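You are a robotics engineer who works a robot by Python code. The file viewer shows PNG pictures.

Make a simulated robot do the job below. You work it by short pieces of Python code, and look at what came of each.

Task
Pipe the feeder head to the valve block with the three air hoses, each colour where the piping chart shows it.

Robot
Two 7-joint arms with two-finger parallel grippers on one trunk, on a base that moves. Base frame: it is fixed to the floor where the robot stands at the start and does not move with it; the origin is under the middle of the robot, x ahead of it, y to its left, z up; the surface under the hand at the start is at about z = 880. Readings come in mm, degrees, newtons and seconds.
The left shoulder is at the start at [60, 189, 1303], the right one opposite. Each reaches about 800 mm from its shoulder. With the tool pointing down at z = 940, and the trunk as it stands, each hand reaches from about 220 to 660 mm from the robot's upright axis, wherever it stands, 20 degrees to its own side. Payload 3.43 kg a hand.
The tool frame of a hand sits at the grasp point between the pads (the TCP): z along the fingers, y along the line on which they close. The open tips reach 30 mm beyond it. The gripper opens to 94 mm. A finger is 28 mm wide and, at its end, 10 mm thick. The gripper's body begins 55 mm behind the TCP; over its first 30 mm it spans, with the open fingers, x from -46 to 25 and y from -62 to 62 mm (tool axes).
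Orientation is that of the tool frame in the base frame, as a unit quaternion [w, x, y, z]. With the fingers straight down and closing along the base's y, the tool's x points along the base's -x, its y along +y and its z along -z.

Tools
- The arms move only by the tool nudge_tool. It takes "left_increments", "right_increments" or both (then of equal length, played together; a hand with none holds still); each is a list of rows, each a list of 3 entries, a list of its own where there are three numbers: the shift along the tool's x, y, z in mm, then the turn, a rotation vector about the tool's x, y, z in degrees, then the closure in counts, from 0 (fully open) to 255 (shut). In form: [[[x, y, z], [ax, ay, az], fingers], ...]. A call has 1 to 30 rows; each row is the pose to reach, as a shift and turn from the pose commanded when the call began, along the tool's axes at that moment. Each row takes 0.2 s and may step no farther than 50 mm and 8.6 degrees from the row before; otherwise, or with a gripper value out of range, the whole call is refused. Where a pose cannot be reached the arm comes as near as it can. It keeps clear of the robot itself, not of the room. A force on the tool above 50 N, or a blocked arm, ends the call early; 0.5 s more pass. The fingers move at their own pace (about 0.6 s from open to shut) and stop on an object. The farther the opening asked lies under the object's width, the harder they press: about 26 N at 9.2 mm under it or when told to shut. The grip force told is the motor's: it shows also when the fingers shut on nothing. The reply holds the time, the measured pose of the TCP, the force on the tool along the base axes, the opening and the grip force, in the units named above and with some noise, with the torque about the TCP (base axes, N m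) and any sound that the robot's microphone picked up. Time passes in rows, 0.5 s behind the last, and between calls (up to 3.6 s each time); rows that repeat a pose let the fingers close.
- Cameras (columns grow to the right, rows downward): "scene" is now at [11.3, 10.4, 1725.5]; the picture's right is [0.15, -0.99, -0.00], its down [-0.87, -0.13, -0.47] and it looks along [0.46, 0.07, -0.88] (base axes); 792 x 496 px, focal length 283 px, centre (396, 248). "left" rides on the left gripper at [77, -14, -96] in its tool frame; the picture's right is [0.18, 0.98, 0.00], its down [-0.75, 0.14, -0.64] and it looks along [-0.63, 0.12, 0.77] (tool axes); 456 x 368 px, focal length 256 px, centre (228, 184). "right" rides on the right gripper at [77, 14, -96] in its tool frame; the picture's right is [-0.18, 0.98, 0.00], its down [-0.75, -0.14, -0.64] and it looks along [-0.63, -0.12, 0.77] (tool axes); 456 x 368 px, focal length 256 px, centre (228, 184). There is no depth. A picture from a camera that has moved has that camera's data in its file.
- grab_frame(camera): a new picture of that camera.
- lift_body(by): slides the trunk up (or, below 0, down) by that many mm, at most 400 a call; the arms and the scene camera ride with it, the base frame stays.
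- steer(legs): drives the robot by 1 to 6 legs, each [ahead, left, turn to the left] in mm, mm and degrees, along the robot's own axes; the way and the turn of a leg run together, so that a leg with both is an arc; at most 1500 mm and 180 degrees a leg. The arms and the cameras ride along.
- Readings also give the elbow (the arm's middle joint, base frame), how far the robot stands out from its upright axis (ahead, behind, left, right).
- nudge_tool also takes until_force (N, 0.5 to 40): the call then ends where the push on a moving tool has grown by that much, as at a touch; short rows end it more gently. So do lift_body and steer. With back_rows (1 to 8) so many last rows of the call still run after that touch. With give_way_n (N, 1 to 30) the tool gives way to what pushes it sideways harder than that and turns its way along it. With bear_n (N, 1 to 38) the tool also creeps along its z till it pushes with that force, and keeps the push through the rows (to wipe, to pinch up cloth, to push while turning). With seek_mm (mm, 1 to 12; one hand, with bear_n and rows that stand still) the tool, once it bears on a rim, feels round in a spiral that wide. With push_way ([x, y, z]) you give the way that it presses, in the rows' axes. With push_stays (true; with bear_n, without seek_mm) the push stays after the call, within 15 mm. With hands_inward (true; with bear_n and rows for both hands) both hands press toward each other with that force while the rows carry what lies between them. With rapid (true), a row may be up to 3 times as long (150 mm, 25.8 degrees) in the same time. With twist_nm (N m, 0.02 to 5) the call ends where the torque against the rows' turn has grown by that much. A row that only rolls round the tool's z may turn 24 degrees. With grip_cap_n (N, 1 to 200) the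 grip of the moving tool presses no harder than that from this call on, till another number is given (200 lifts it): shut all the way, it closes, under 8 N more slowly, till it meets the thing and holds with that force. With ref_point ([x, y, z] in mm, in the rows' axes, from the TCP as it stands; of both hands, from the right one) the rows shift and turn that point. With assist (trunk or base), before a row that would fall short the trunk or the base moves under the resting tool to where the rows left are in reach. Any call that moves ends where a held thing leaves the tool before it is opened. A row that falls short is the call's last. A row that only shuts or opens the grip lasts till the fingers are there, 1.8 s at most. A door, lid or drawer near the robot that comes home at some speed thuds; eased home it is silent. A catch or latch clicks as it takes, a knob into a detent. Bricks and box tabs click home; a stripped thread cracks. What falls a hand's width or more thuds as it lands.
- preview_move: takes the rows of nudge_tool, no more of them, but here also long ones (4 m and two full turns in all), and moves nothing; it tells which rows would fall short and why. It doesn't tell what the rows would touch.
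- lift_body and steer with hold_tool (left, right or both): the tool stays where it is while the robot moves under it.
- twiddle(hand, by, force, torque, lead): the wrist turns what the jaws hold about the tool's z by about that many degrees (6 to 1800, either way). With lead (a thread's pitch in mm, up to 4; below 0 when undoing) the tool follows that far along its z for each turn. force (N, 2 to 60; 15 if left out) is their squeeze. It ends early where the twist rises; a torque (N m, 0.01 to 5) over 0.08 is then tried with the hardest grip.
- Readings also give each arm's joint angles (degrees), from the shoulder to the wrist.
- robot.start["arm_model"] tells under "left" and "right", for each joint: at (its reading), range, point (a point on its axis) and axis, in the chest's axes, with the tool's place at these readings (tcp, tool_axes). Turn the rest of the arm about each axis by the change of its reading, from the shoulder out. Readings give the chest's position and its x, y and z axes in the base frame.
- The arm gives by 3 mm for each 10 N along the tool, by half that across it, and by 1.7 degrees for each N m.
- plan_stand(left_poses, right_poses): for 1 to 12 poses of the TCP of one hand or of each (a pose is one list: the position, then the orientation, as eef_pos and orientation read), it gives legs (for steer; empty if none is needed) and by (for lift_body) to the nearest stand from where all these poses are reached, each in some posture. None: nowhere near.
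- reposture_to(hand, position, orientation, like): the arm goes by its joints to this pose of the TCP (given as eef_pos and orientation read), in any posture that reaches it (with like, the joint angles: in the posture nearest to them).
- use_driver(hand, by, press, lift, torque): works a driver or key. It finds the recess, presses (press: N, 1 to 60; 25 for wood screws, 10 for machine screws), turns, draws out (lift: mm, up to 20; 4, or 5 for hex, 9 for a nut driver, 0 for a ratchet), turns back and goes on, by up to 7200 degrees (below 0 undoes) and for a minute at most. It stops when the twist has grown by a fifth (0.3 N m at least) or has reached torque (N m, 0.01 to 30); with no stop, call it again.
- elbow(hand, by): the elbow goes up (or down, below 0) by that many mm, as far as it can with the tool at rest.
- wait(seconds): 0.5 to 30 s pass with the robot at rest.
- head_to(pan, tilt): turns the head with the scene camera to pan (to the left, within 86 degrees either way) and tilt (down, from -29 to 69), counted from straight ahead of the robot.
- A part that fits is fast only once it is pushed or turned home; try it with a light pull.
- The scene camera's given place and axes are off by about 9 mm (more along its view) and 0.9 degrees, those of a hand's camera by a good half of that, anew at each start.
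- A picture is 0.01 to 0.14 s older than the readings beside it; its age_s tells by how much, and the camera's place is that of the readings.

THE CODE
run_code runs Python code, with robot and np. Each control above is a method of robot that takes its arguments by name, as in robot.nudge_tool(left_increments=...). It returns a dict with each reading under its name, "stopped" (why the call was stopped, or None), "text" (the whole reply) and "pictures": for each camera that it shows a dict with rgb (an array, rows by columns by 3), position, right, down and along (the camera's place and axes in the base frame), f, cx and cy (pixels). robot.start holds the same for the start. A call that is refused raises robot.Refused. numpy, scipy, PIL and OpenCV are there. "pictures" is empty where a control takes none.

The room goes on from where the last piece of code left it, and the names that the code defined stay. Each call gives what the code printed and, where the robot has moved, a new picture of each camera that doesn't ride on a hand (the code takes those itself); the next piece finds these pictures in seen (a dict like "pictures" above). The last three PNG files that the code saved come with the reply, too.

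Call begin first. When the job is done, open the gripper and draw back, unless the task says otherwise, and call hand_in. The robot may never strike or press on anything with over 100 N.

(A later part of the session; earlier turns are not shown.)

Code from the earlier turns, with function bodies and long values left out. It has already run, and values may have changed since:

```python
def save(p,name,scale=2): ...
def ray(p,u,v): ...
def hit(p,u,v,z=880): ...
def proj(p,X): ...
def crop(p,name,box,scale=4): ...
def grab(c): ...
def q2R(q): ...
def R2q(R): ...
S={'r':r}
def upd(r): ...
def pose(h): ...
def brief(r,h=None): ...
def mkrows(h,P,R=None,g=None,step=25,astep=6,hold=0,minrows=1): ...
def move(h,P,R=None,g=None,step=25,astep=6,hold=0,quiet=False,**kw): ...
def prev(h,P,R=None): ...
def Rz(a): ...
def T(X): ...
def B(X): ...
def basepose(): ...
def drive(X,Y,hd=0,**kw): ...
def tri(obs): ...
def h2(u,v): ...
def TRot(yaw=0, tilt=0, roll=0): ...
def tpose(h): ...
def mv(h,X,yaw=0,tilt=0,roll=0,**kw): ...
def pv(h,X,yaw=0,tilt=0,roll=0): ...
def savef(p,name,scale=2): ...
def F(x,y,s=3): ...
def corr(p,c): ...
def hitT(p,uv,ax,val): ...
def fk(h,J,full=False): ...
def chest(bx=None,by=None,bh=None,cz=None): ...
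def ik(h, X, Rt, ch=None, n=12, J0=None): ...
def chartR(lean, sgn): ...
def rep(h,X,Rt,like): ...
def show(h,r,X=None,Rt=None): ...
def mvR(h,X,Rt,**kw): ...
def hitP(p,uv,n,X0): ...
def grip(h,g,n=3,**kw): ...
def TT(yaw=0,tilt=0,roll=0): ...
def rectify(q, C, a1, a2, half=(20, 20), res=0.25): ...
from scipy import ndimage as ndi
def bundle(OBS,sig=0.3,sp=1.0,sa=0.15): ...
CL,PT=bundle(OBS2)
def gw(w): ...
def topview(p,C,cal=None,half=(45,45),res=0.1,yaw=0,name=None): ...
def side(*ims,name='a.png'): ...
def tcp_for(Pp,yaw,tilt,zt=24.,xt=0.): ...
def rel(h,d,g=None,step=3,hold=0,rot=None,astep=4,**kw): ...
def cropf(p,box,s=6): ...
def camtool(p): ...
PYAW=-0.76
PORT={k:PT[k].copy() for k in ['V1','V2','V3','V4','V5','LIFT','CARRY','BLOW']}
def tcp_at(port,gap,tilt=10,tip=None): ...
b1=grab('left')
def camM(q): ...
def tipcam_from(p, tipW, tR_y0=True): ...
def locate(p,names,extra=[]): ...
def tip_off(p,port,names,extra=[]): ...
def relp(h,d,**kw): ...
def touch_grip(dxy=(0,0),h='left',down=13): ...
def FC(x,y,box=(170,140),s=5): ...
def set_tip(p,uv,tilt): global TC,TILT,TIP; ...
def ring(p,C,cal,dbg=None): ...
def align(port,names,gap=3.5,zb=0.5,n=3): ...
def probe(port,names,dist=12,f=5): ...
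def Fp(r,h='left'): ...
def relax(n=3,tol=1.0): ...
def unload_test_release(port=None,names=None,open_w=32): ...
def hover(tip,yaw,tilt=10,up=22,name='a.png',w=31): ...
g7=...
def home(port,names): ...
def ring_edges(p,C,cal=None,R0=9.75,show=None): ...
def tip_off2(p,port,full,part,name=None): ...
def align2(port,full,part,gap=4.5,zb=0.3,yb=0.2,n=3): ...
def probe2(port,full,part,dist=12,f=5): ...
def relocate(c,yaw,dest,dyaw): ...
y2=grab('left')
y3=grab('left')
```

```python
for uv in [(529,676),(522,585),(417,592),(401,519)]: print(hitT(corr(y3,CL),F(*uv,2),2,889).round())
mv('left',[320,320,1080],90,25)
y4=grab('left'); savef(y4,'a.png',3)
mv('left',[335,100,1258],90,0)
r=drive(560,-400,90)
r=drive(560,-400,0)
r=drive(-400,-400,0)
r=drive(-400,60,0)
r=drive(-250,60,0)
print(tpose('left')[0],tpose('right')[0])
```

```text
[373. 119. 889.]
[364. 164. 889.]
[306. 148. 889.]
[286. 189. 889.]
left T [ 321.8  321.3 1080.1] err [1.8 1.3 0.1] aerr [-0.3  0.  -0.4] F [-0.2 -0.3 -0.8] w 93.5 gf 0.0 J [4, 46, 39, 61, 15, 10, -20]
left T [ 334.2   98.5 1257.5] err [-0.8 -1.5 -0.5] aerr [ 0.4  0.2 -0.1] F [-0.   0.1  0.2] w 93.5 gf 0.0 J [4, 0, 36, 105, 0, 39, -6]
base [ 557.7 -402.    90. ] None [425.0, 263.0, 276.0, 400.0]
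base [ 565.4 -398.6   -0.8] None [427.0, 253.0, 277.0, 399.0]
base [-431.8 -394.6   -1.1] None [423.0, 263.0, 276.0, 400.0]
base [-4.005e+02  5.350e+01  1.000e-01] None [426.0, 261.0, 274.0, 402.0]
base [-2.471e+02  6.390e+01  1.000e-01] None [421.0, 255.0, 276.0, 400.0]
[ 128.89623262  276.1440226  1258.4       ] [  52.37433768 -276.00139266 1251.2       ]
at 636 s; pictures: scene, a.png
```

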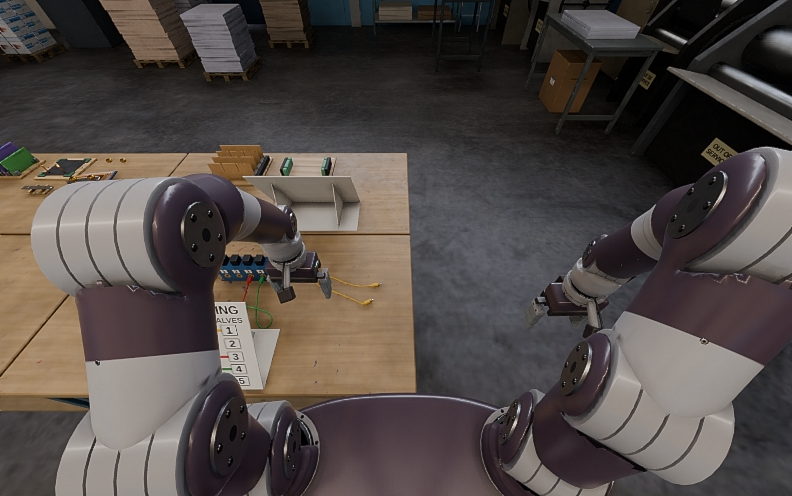

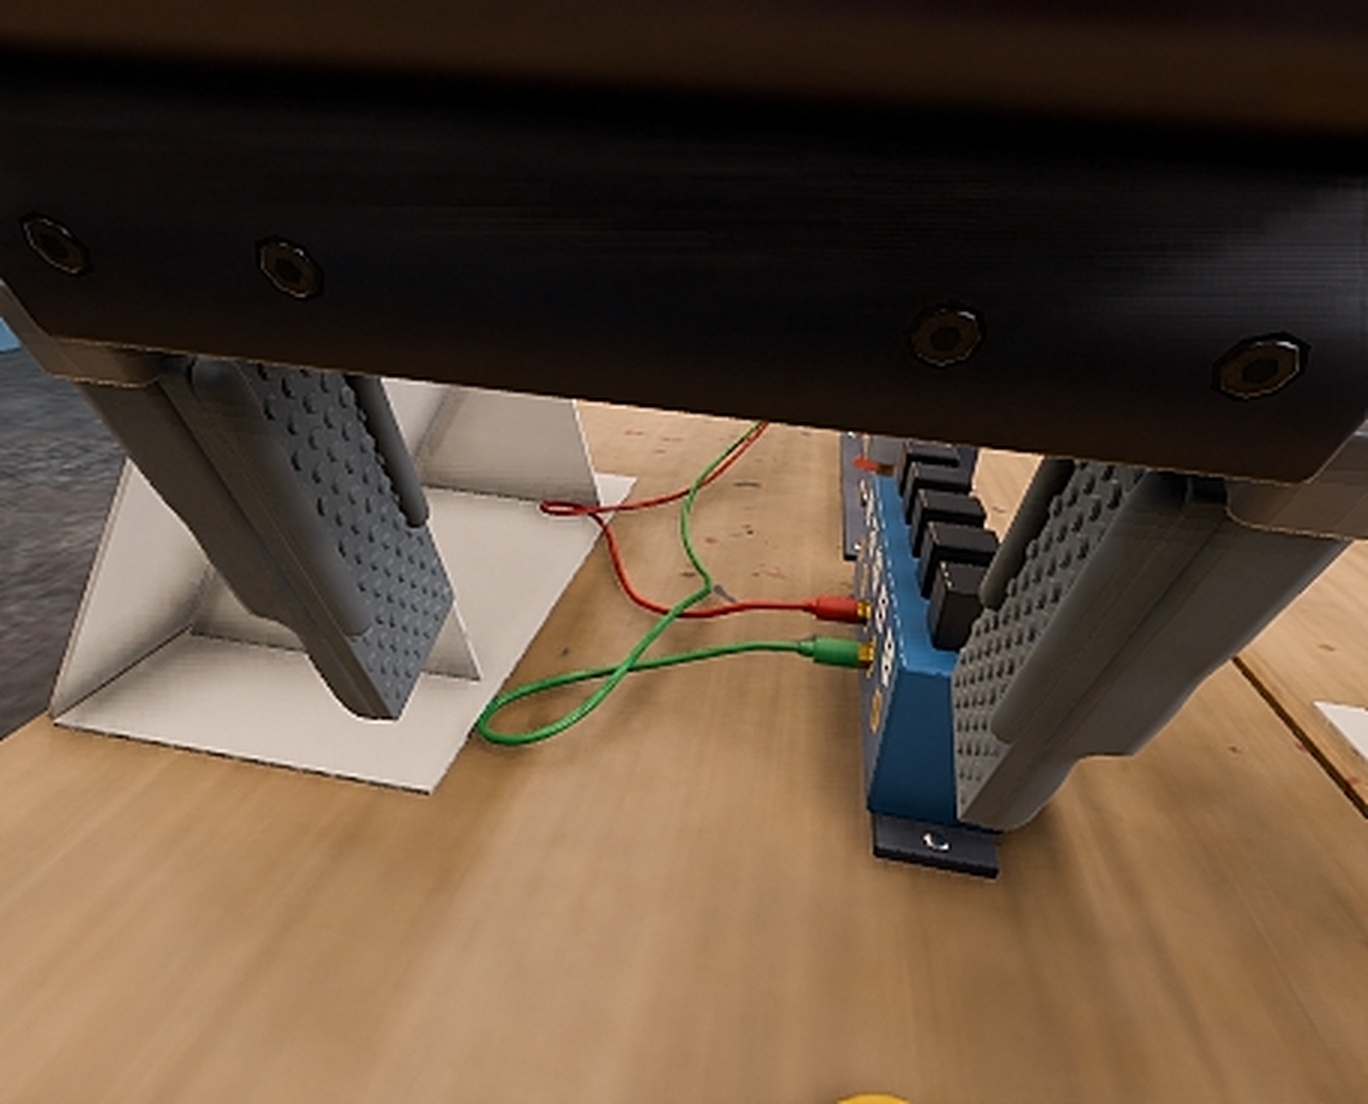

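```python
mv('left',[280,200,1258],-30,8)
r=upd(robot.lift_body(by=-115)); print(r['chest position'])
mv('left',[350,170,1040],-78,10,g=gw(70))
y5=grab('left'); savef(y5,'a.png',2)
topview(y5,[340,150,889],half=(60,60),res=0.125,name='b.png')
```

```text
left T [ 285.4  201.1 1255.9] err [ 5.4  1.1 -2.1] aerr [-0.1  0.2  0. ] F [ 0.8 -0.3  0.1] w 93.5 gf 0.1 J [-4, 24, 28, 76, 5, 45, -29]
[554.8, 552.9, 1266.3]
left T [ 351.4  168.6 1039. ] err [ 1.4 -1.4 -1. ] aerr [0.1 0.2 0. ] F [ 0.3 -0.3  0. ] w 69.6 gf 0.0 J [-5, 53, 22, 52, 12, 52, -80]
at 642 s; pictures: scene, a.png, b.png
```

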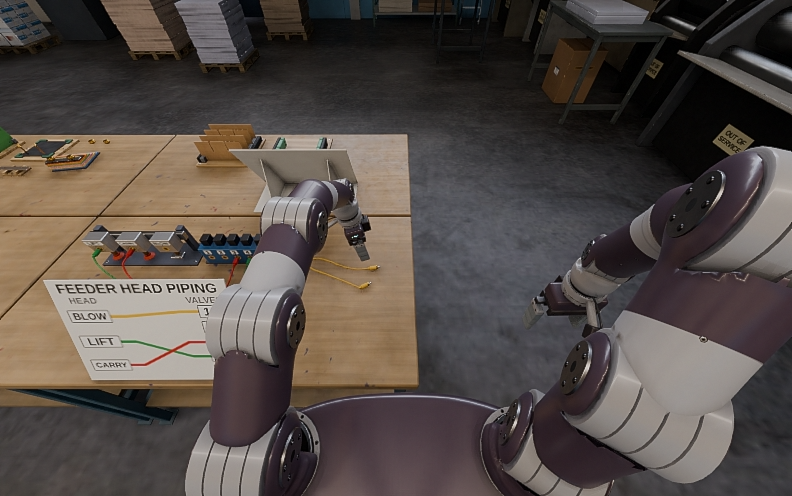

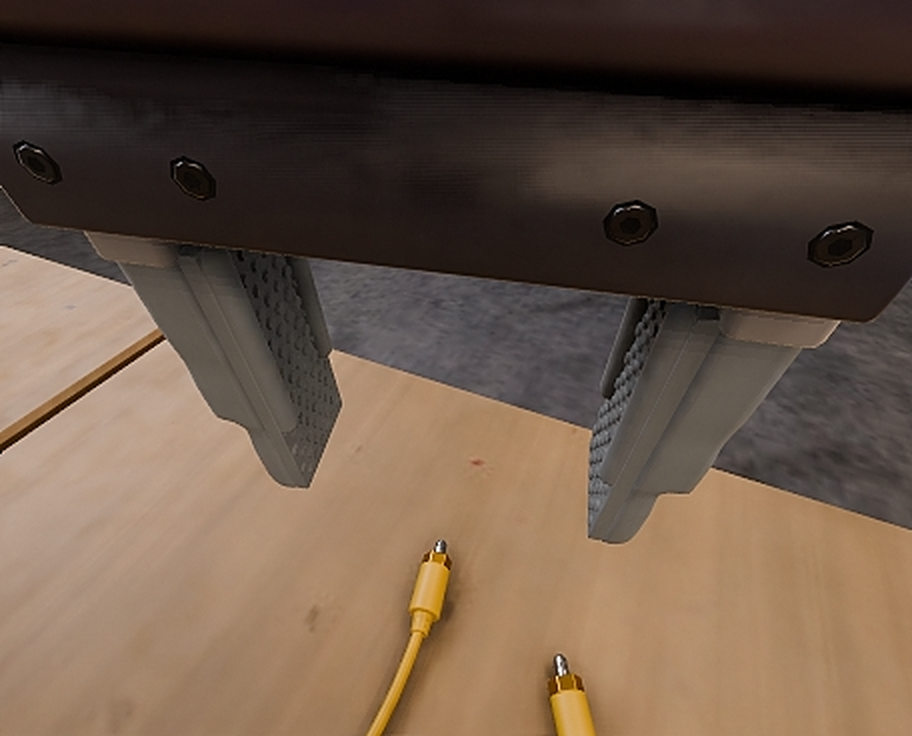

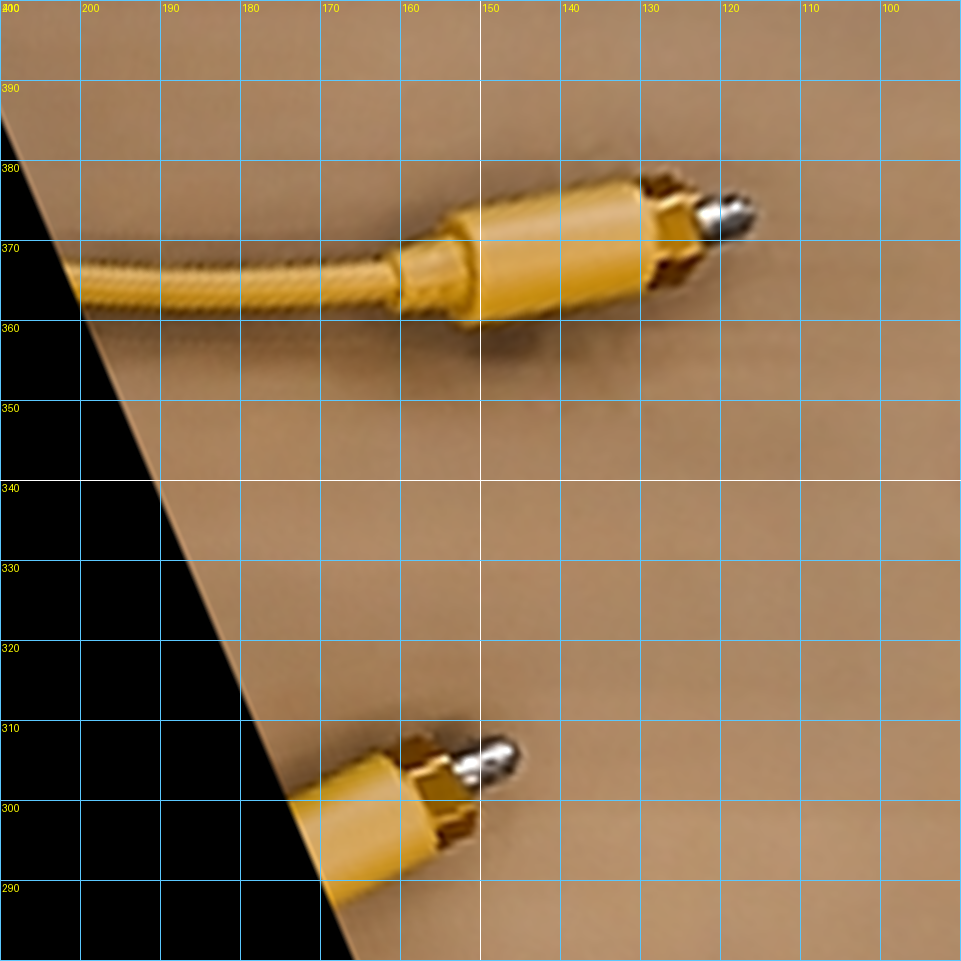

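```python
y6=hover((373.3,116.5),-79.1)
```

```text
IK [[-7, 86, -1, 43, 13, 49, -80]]
left T [363.7 151.6 996.3] err [-3.2  2.1  1.7] aerr [ 0.2 -0.4 -0.1] F [-0.6 -0.3  0.6] w 30.6 gf 0.0 J [-7, 63, 19, 44, 12, 52, -80]
left T [367.8 149.2 932.8] err [ 0.8 -0.3 -1.8] aerr [-0.2 -0.1 -0.1] F [-0.3 -0.6 -0.8] w 30.6 gf 0.1 J [-7, 75, 16, 37, 13, 50, -80]
at 646 s; pictures: scene, a.png
```

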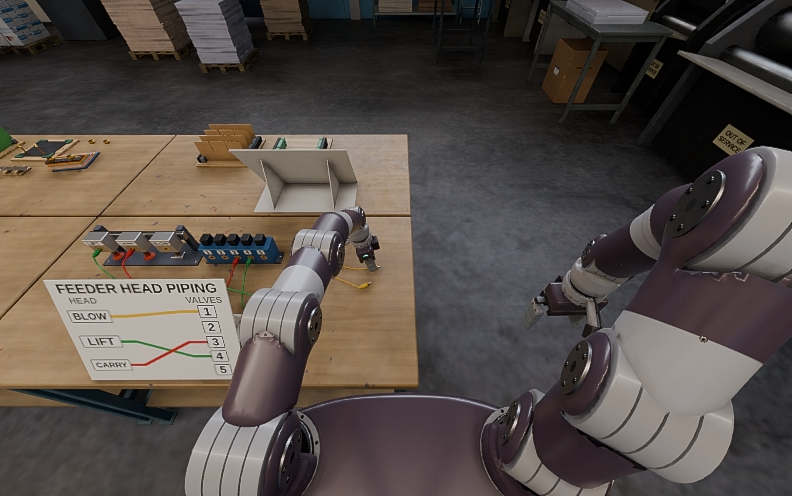

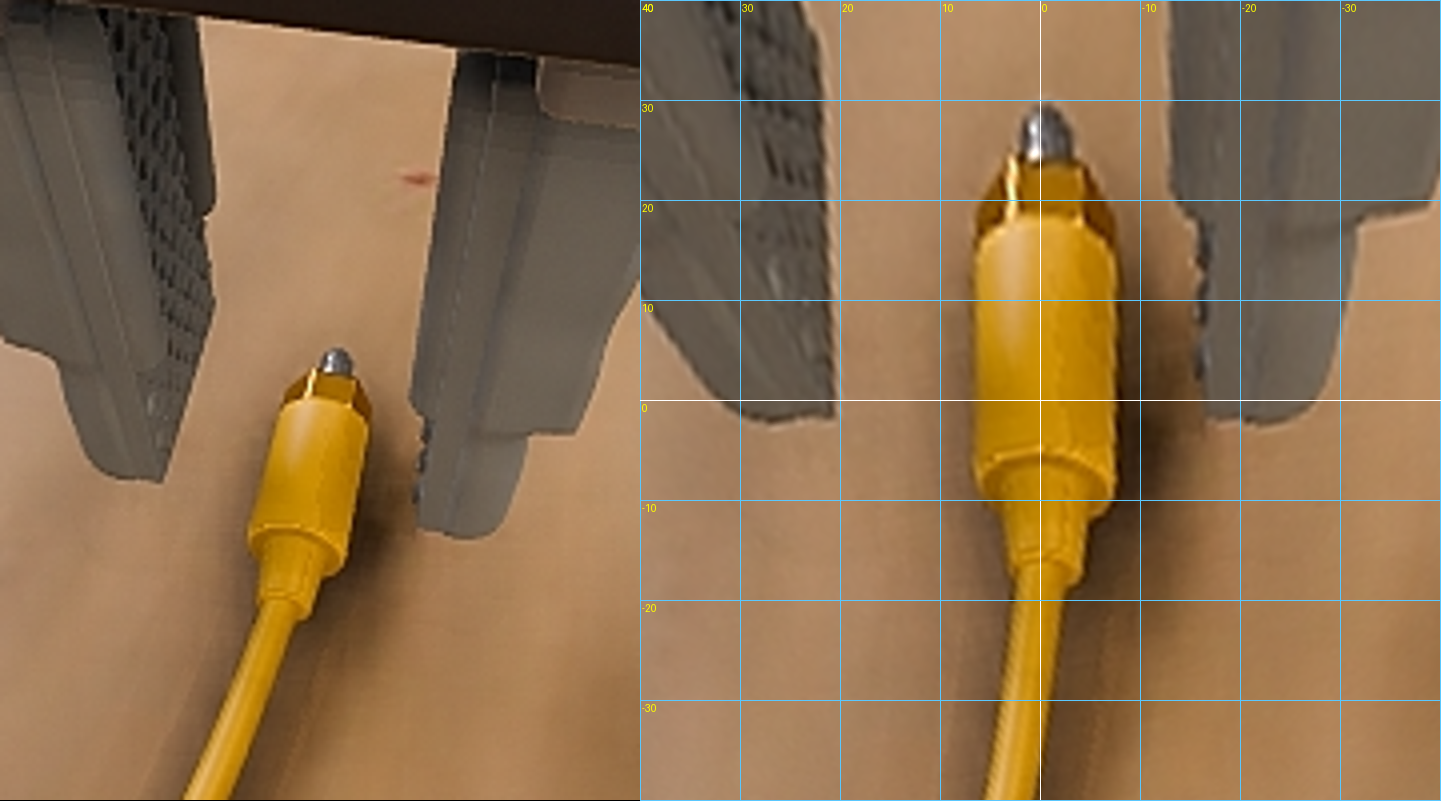

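```python
dd=Rz(-79.1)@np.array([-0.5,-0.3,0])
y7,y8=touch_grip(dd[:2])
rel('left',[0,0,30],step=4)
y9=grab('left')
side(cropf(y7,(170,140,290,300),5),cropf(y8,(170,140,290,300),5),cropf(y9,(170,140,290,300),5))
print('tilt',np.degrees(np.arccos(-camtool(y7)[1][2,2])),np.degrees(np.arccos(-camtool(y8)[1][2,2])))
```

```text
left T [368.1 149.2 919.8]  F [-0.1  0.1 -0.8] M [-0.01 -0.    0.02] w 30.6 gf 0.1 J [-7, 77, 15, 35, 13, 50, -80]
left T [366.8 149.6 912.2]  F [ 0.4 -0.4  0.6] M [ 0.01  0.02 -0.02] w 30.6 gf 0.4 J [-7, 79, 14, 34, 13, 50, -80]
STOPPED stopped in row 11 (left hand): the force on the tool changed by as much as was asked; the commanded pose now lies on the row's line, as far along as the tool got
  >> ["stopped in row 11 (left hand): the force on the tool changed by as much as was asked; the commanded pose now lies on the row's line, as far along as the tool got"]
left T [366.7 149.5 912.2]  F [ 0.3 -0.4  1.2] M [ 0.   -0.01 -0.01] w 30.6 gf 0.0 J [-7, 79, 14, 34, 13, 50, -80]
elbow [ 126.  215. 1253.]
left T [367.2 149.5 912.2]  F [-0.  -0.1  0.3] M [-0.01 -0.02  0.  ] w 17.9 gf 0.1 J [-7, 79, 14, 34, 13, 50, -80]
left T [369.9 149.2 911.8]  F [ 0.  -0.2 -0. ] M [ 0.02 -0.01 -0.01] w 13.1 gf 25.6 J [-7, 80, 14, 34, 13, 50, -80]
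left T [367.9 149.1 940.9]  F [-0.1 -0.8 -0.3] M [-0.02 -0.01  0.01] w 13.1 gf 25.9 J [-7, 73, 16, 38, 13, 51, -80]
tilt 10.10492022882595 10.033861659771832
at 655 s; pictures: scene, a.png
```

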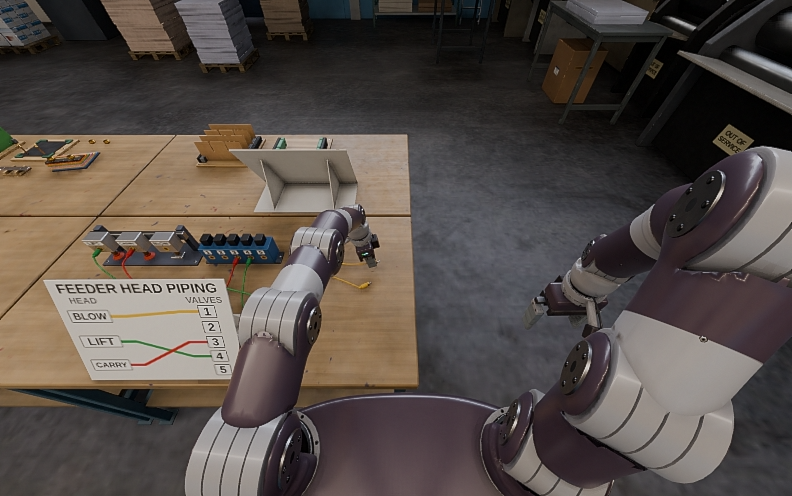

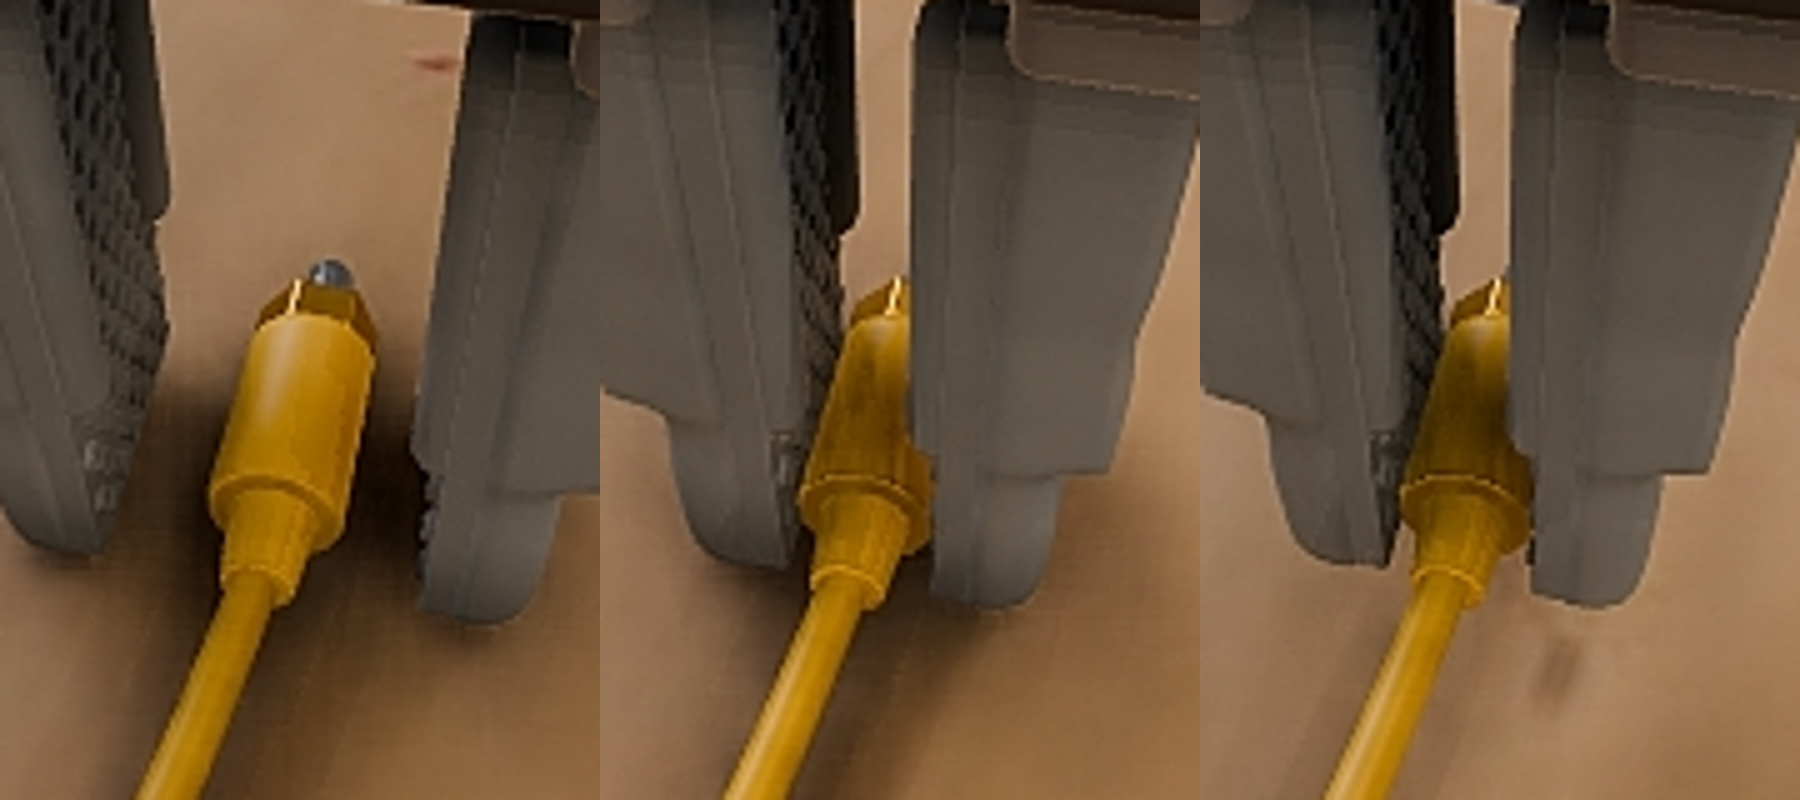

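```python
set_tip(y7,FC(330,266),10)
r=mv('left',[350,200,1020],-60,10,step=10,astep=3,until_force=3)
if not r['stopped']: r=mv('left',[335,400,1020],PYAW,10,step=10,astep=3,until_force=3)
z1=grab('scene'); crop(z1,'a.png',(180,200,420,380),4)
if not r['stopped']:
    r=drive(-245,330,hold_tool='left'); show('left',r)
if not r['stopped']: r=mv('left',[325,680,1015],PYAW,10,step=10,until_force=2.5)
z2=grab('scene'); crop(z2,'b.png',(250,200,490,380),4)
```

```text
tool z 913.1 expected 911.6 tip [373.2 117.3 890.1] TIP [-27.6   0.   28.3] TC [ -4.5  -5.5 154.1]
left T [ 350.6  199.3 1021.2] err [ 0.6 -0.7  1.2] aerr [-0.1 -0.  -0.1] F [ 0.6  0.3 -0.6] w 13.1 gf 26.1 J [-2, 51, 24, 55, 12, 45, -66]
left T [ 333.8  400.7 1020.8] err [-1.2  0.7  0.8] aerr [-0.2  0.1  0.3] F [0.2 0.3 0.4] w 13.1 gf 25.9 J [17, 49, 25, 58, 5, 38, -22]
base [-2.428e+02  3.228e+02 -1.000e-01] None [613.0, 254.0, 267.0, 400.0]
left T [ 334.9  397.5 1021.7]  F [ 0.5 -0.3  0.3] M [-0.02 -0.01  0.03] w 13.1 gf 25.5 J [-14, 46, 26, 62, -4, 36, 16]
left T [ 324.1  680.7 1013.5] err [-0.9  0.7 -1.5] aerr [-0.2  0.1  0.3] F [-0.  -0.3  0.1] w 13.0 gf 26.3 J [19, 49, 26, 60, 6, 37, -24]
at 686 s; pictures: scene, a.png, b.png
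```

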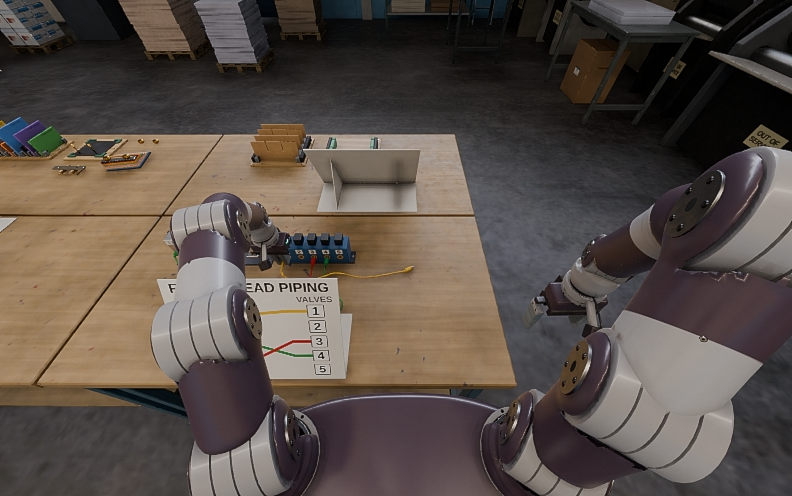

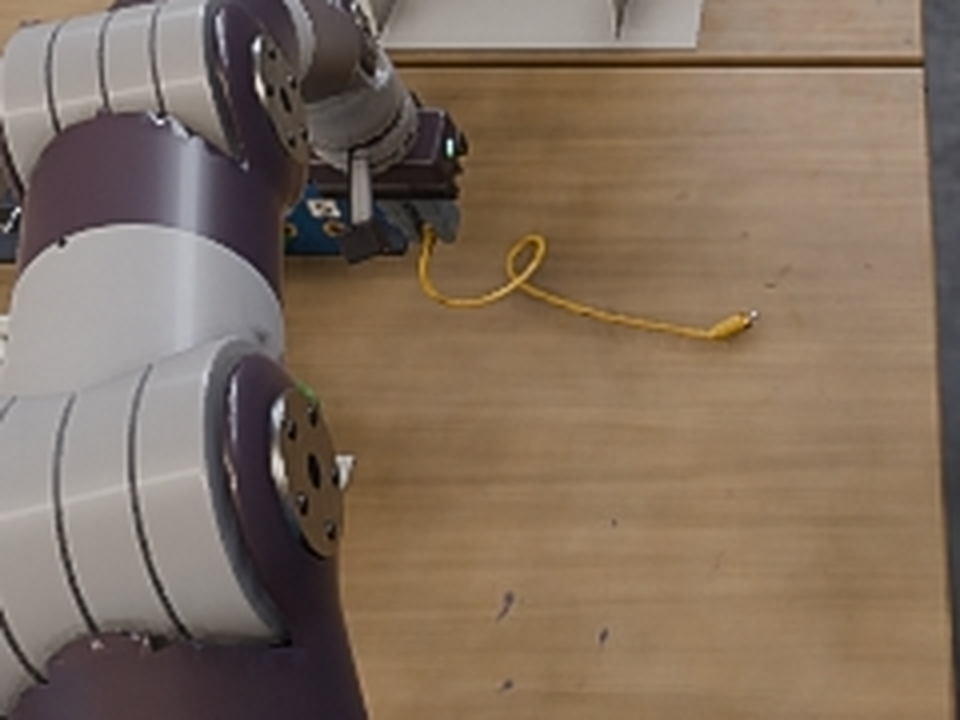

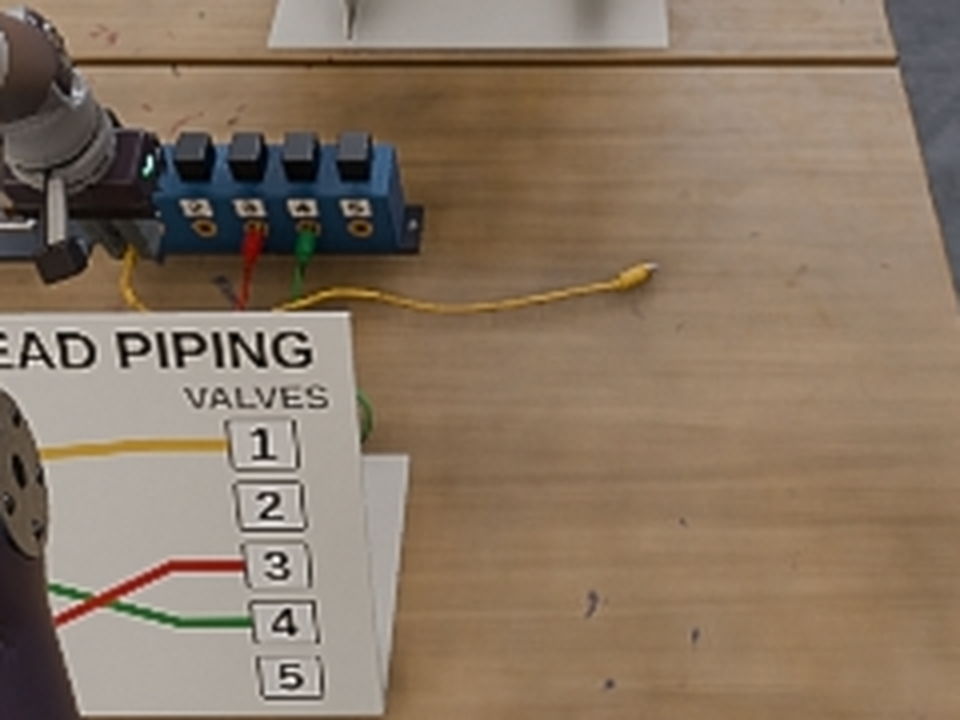

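```python
r=mv('left',tcp_at('V1',25,10)+[0,0,25],PYAW,10,step=6,until_force=2.5)
r=mv('left',tcp_at('V1',12,10),PYAW,10,step=5,until_force=2.5)
m1=grab('left'); savef(m1,'a.png',3)
d,q=tip_off2(m1,'V1',['V2'],['V3','V1'],'b.png')
side(cropf(y9,(170,140,290,300)),cropf(m1,(170,140,290,300)),name='c.png')
```

```text
left T [336.5 700.2 975.7] err [ 1.7  0.5 -0.2] aerr [ 0.5 -0.1 -0.2] F [-0.3 -0.5  0.6] w 13.0 gf 26.1 J [21, 58, 23, 53, 6, 37, -26]
left T [347.  697.2 952.7] err [-0.8 -2.4  1.8] aerr [-0.  -0.  -0.1] F [ 0.6 -0.  -0.7] w 13.0 gf 26.1 J [20, 64, 21, 48, 6, 38, -26]
 part V3 62 [-0.05 -0.36 10.17]
 part V1 36 [ 1.31 -0.53 10.27]
 ring V2 [ 0.4 -0.4] [10.  10.2]
 shift [-1.8   0.92  1.1  -0.02  0.01  0.05] res [-0.2   0.01  0.03  0.04  0.2  -0.05]
 tip [378.1 697.4 931.5] to port (in, left, up) [13.8  1.7 -3.7]
at 690 s; pictures: scene, a.png, b.png, c.png
```

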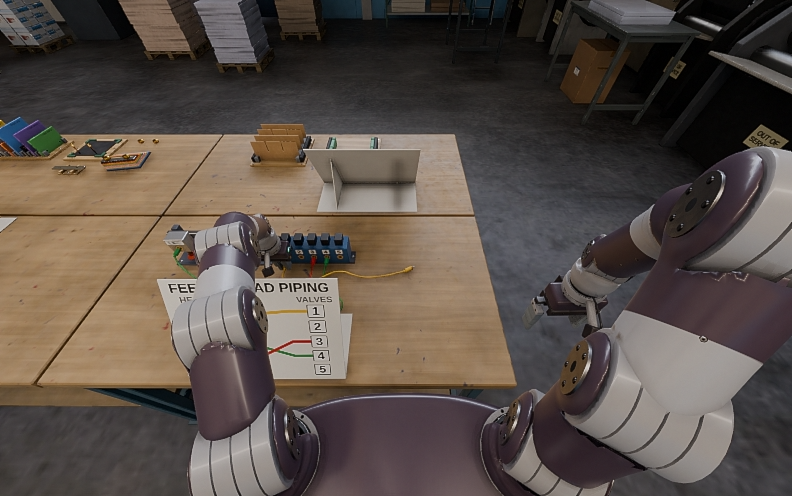

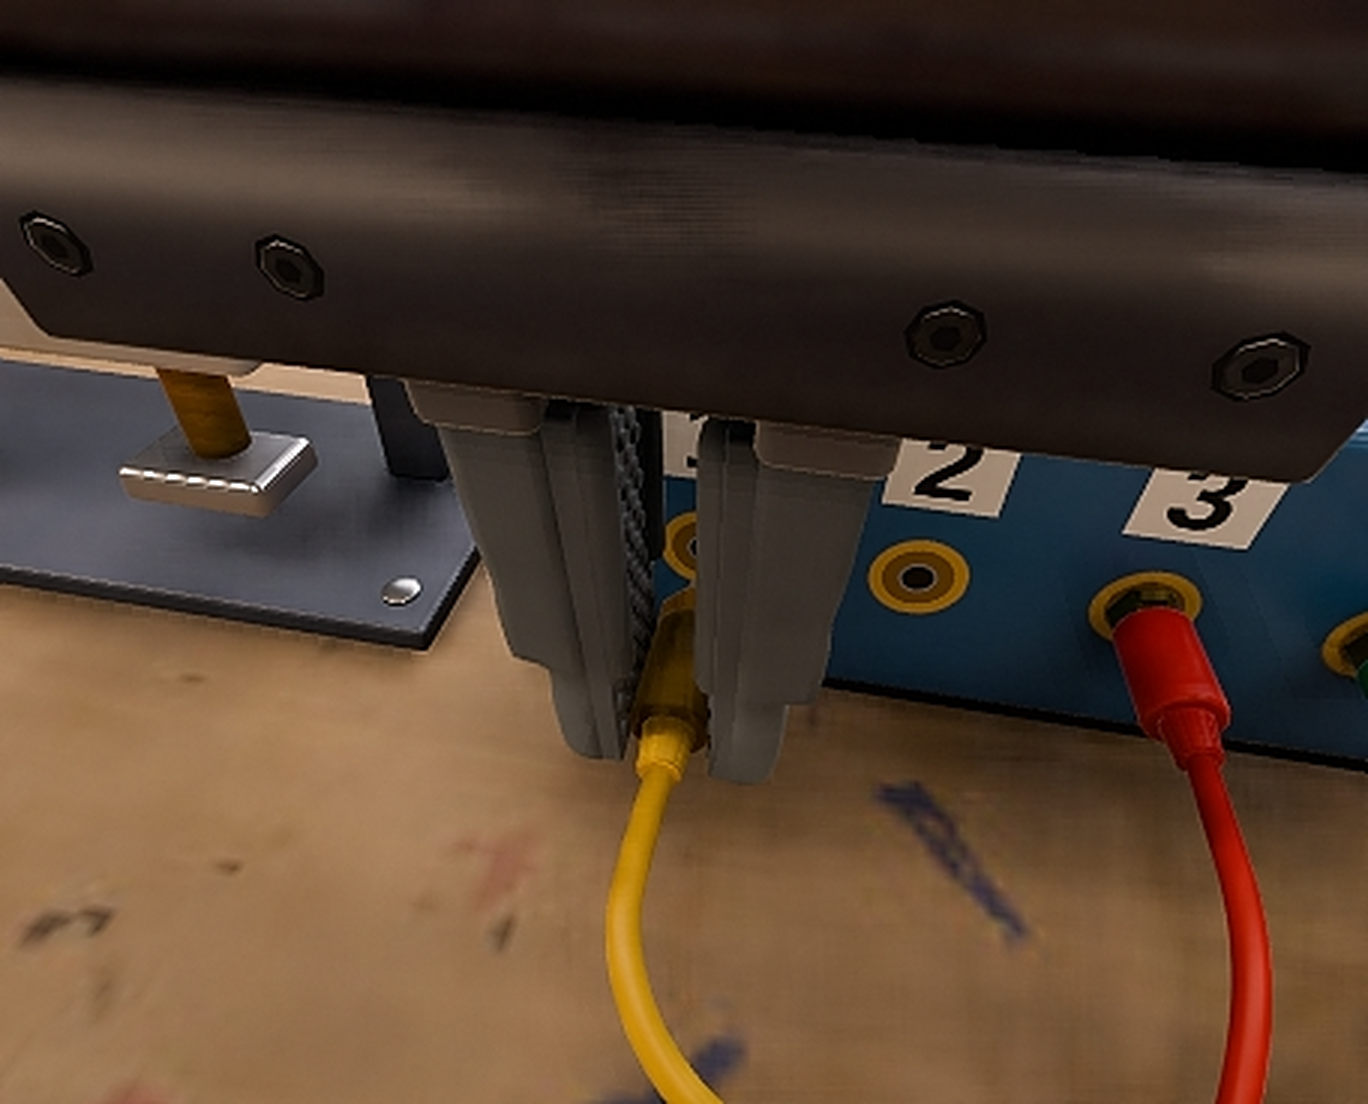

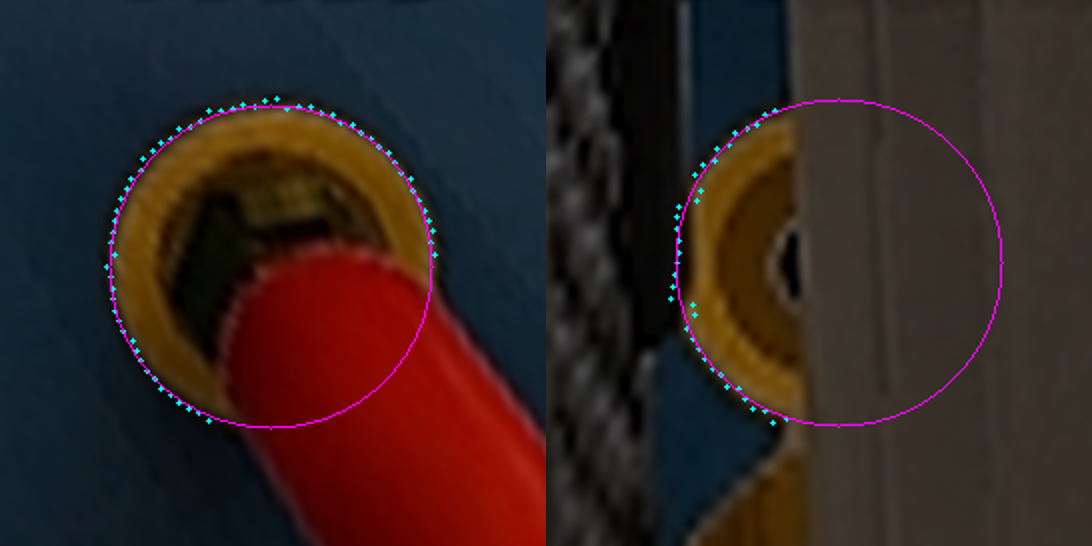

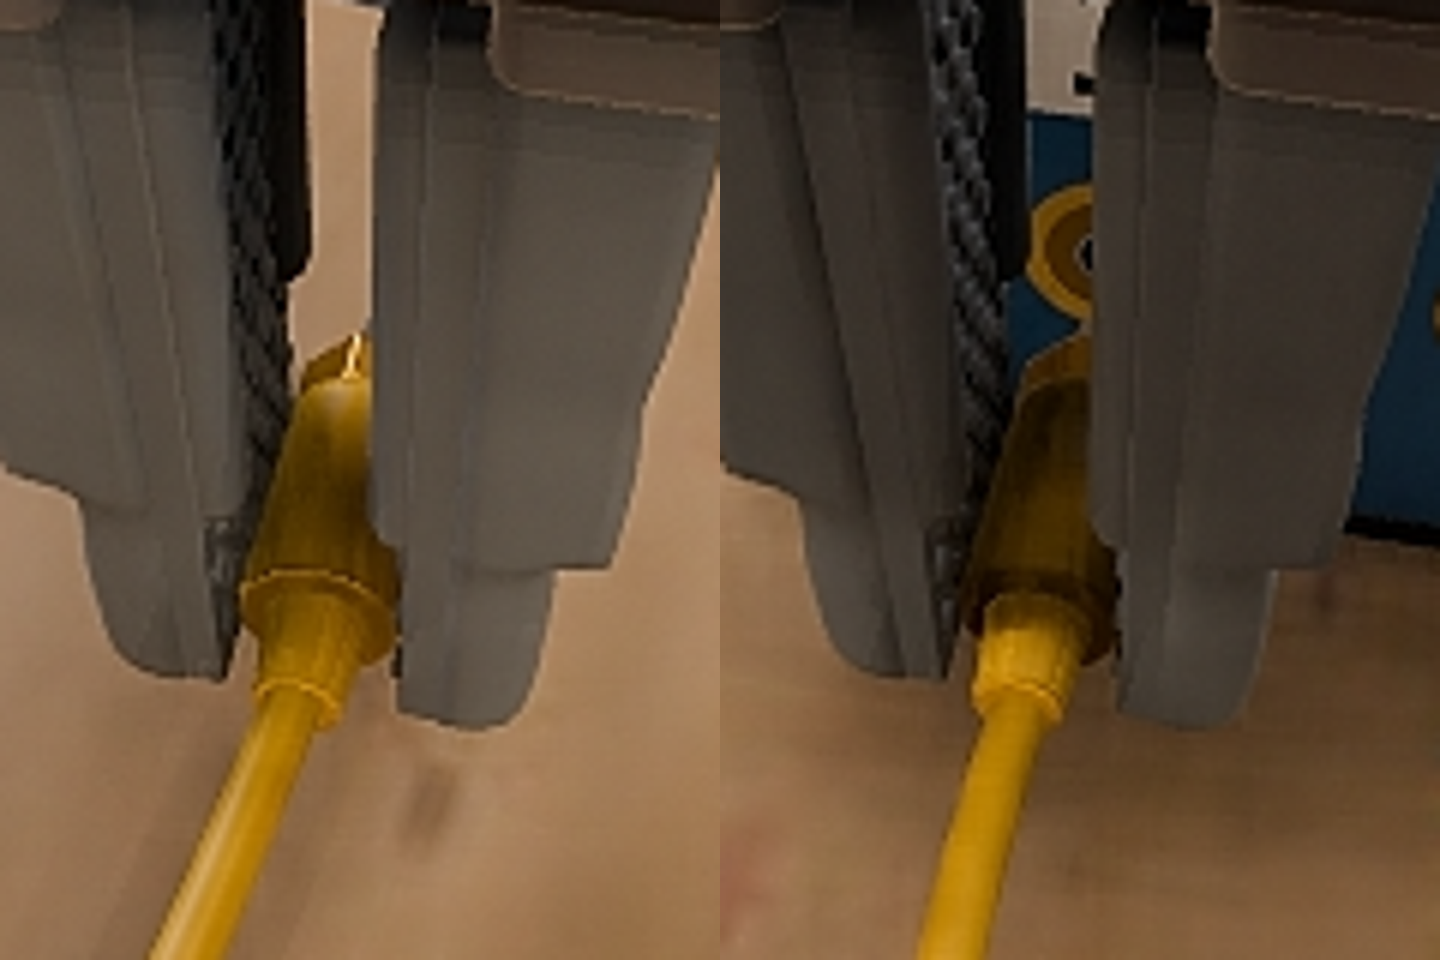

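```python
def screw(p,name):
    q=corr(p,CL); C=PT[name]
    im,s,t=rectify(q,C,(0,-1,0),(-1,0,0),(8,8),0.2)
    g=im.astype(float); v=g[...,0]-0.6*g[...,2]; rr=np.hypot(*np.meshgrid(s,t)); bg=np.median(v[(rr>6)&(rr<8)])
    m=ndi.binary_fill_holes(ndi.binary_closing((np.abs(v-bg)>9)&(rr<7.5),iterations=3)); lab,n=ndi.label(m)
    k=np.argmax([(lab==i).sum() for i in range(1,n+1)])+1; ii,jj=np.nonzero(lab==k)
    X=C+np.array([-t[ii].mean(),-s[jj].mean(),0]); print(' screw',(X-C).round(2),'area',len(ii)*0.04)
    return (C,proj(q,B(X)))
def tip_off3(p,port,full,part,scr):
    ex=[screw(p,n) for n in scr]
    for n in part:
        o=ring_edges(p,PORT[n],R0=10.1 if n[0]=='V' else 9.8)
        if o: ex.append((PORT[n],o[1])); print(' part',n,o[2],o[3])
    return tip_off(p,port,full,ex)
print('check old'); tip_off3(b1,'V3',['V1','V4','V5'],[],[]); tip_off3(b1,'V3',['V1','V4'],[],['sFR'])
print('now'); tip_off3(m1,'V1',['V2'],['V3'],[]); tip_off3(m1,'V1',['V2'],['V3'],['sFR'])
print(tip_off(m1,'V1',['V2'],[(PT['sFR'],F(402,590))])[0])
```

```text
check old
 ring V1 [0.8 0.3] [ 9.7 10. ]
 ring V4 [0.6 0.2] [10.  10.2]
 ring V5 [0.7 0.3] [10.  10.1]
 shift [-0.06  0.57  0.3   0.02 -0.01  0.03] res [ 0.02  0.02 -0.02 -0.08  0.02  0.06]
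 tip [375.4 607.2 926.6] to port (in, left, up) [15.5  1.9  1.2]
 screw [-1.4  -2.52  0.  ] area 79.68
 ring V1 [0.8 0.3] [ 9.7 10. ]
 ring V4 [0.6 0.2] [10.  10.2]
 shift [-0.21  0.33  0.2   0.19 -0.07 -0.01] res [-0.08 -0.4  -0.01  0.08  0.11  0.39]
 tip [375.3 607.2 926.6] to port (in, left, up) [15.5  1.9  1.2]
now
 part V3 63 [-0.06 -0.36 10.16]
 ring V2 [ 0.4 -0.4] [10.  10.2]
 shift [-1.07  0.66  0.55 -0.01  0.01  0.  ] res [ 0.09 -0.01 -0.08  0.01]
 tip [378.9 697.1 931. ] to port (in, left, up) [13.1  2.1 -3.2]
 screw [-0.45 -2.23  0.  ] area 87.08
 part V3 63 [-0.06 -0.36 10.16]
 ring V2 [ 0.4 -0.4] [10.  10.2]
 shift [-1.56  0.7   1.12  0.21 -0.05 -0.09] res [-0.05 -0.26  0.08  0.24  0.    0.07]
 tip [378.5 697.3 931.7] to port (in, left, up) [13.4  1.8 -3.9]
 ring V2 [ 0.4 -0.4] [10.  10.2]
 shift [-1.24  0.63  0.72  0.07 -0.   -0.  ] res [-0.03 -0.04  0.05  0.05]
 tip [378.7 697.2 931.2] to port (in, left, up) [13.2  1.9 -3.4]
[13.21969608  1.94846255 -3.41073653]
at 690 s; pictures: none, as the robot has not moved
```

```python
relp('left',[8,1.9,-3.2],step=1.5,until_force=3)
align2('V1',['V2'],['V3'],gap=4,zb=0.0,yb=0.1,n=2)
d,m2=probe2('V1',['V2'],['V3'])
r=relp('left',[0.8,0,0],hold=4)
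side(cropf(g7,(170,140,290,300)),cropf(m2,(170,140,290,300)))
```

```text
left T [355.7 702.3 949.8]  F [0.1 0.2 0.4] M [-0.05 -0.02 -0.02] w 13.0 gf 25.8 J [20, 67, 19, 45, 6, 40, -26]
 part V3 62 [ 0.06 -1.33 10.23]
 ring V2 [ 0.2 -1.4] [10.1 10.3]
 shift [-0.36  0.27 -0.95  0.    0.03  0.02] res [-0.01 -0.05  0.01  0.03]
 tip [386.3 698.9 927.8] to port (in, left, up) [ 5.7  0.1 -0. ]
left T [357.  701.  947.2]  F [ 0.5 -0.2 -0.1] M [ 0.01  0.01 -0.02] w 13.0 gf 25.8 J [20, 68, 18, 44, 6, 40, -26]
 part V3 63 [ 0.34  1.24 10.25]
 ring V2 [0.4 1.1] [10.1 10.3]
 shift [-0.13  0.42  1.19 -0.03 -0.02  0.01] res [ 0.06 -0.03 -0.06  0.04]
 tip [388.4 698.7 926.7] to port (in, left, up) [3.6 0.3 1. ]
left T [355.8 701.5 950.3]  F [ 0.3 -0.6 -0.8] M [ 0.01 -0.04  0.03] w 13.0 gf 26.5 J [20, 68, 19, 44, 6, 40, -26]
 part V3 62 [ 1.7   1.55 10.39]
 ring V2 [1.2 1.5] [10.3 10.5]
 shift [ 1.15  0.75  0.39  0.01 -0.03  0.03] res [-0.01 -0.    0.02  0.02]
 tip [388.  699.5 927.8] to port (in, left, up) [ 4.  -0.5 -0.1]
left T [360.  701.2 949.6]  F [-0.5 -1.3 -0.1] M [-0.04  0.01 -0.04] w 13.0 gf 25.7 J [20, 69, 17, 43, 6, 41, -26]
STOPPED stopped in row 7 (left hand): the force on the tool changed by as much as was asked; the commanded pose now lies on the row's line, as far along as the tool got
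  >> ["stopped in row 7 (left hand): the force on the tool changed by as much as was asked; the commanded pose now lies on the row's line, as far along as the tool got"]
 part V3 63 [ 1.17  1.59 10.31]
 ring V2 [1.  1.4] [10.2 10.4]
 shift [ 0.43  0.75  0.95 -0.03 -0.03  0.04] res [ 0.05 -0.06 -0.04  0.08]
 tip [392.5 698.8 927.8] to port (in, left, up) [-0.5  0.1 -0.1]
left T [360.  701.2 949.6]  F [-0.1 -2.1  0. ] M [-0.06  0.02 -0.05] w 13.0 gf 25.9 J [20, 69, 17, 43, 6, 41, -26]
at 696 s; pictures: scene, a.png
```

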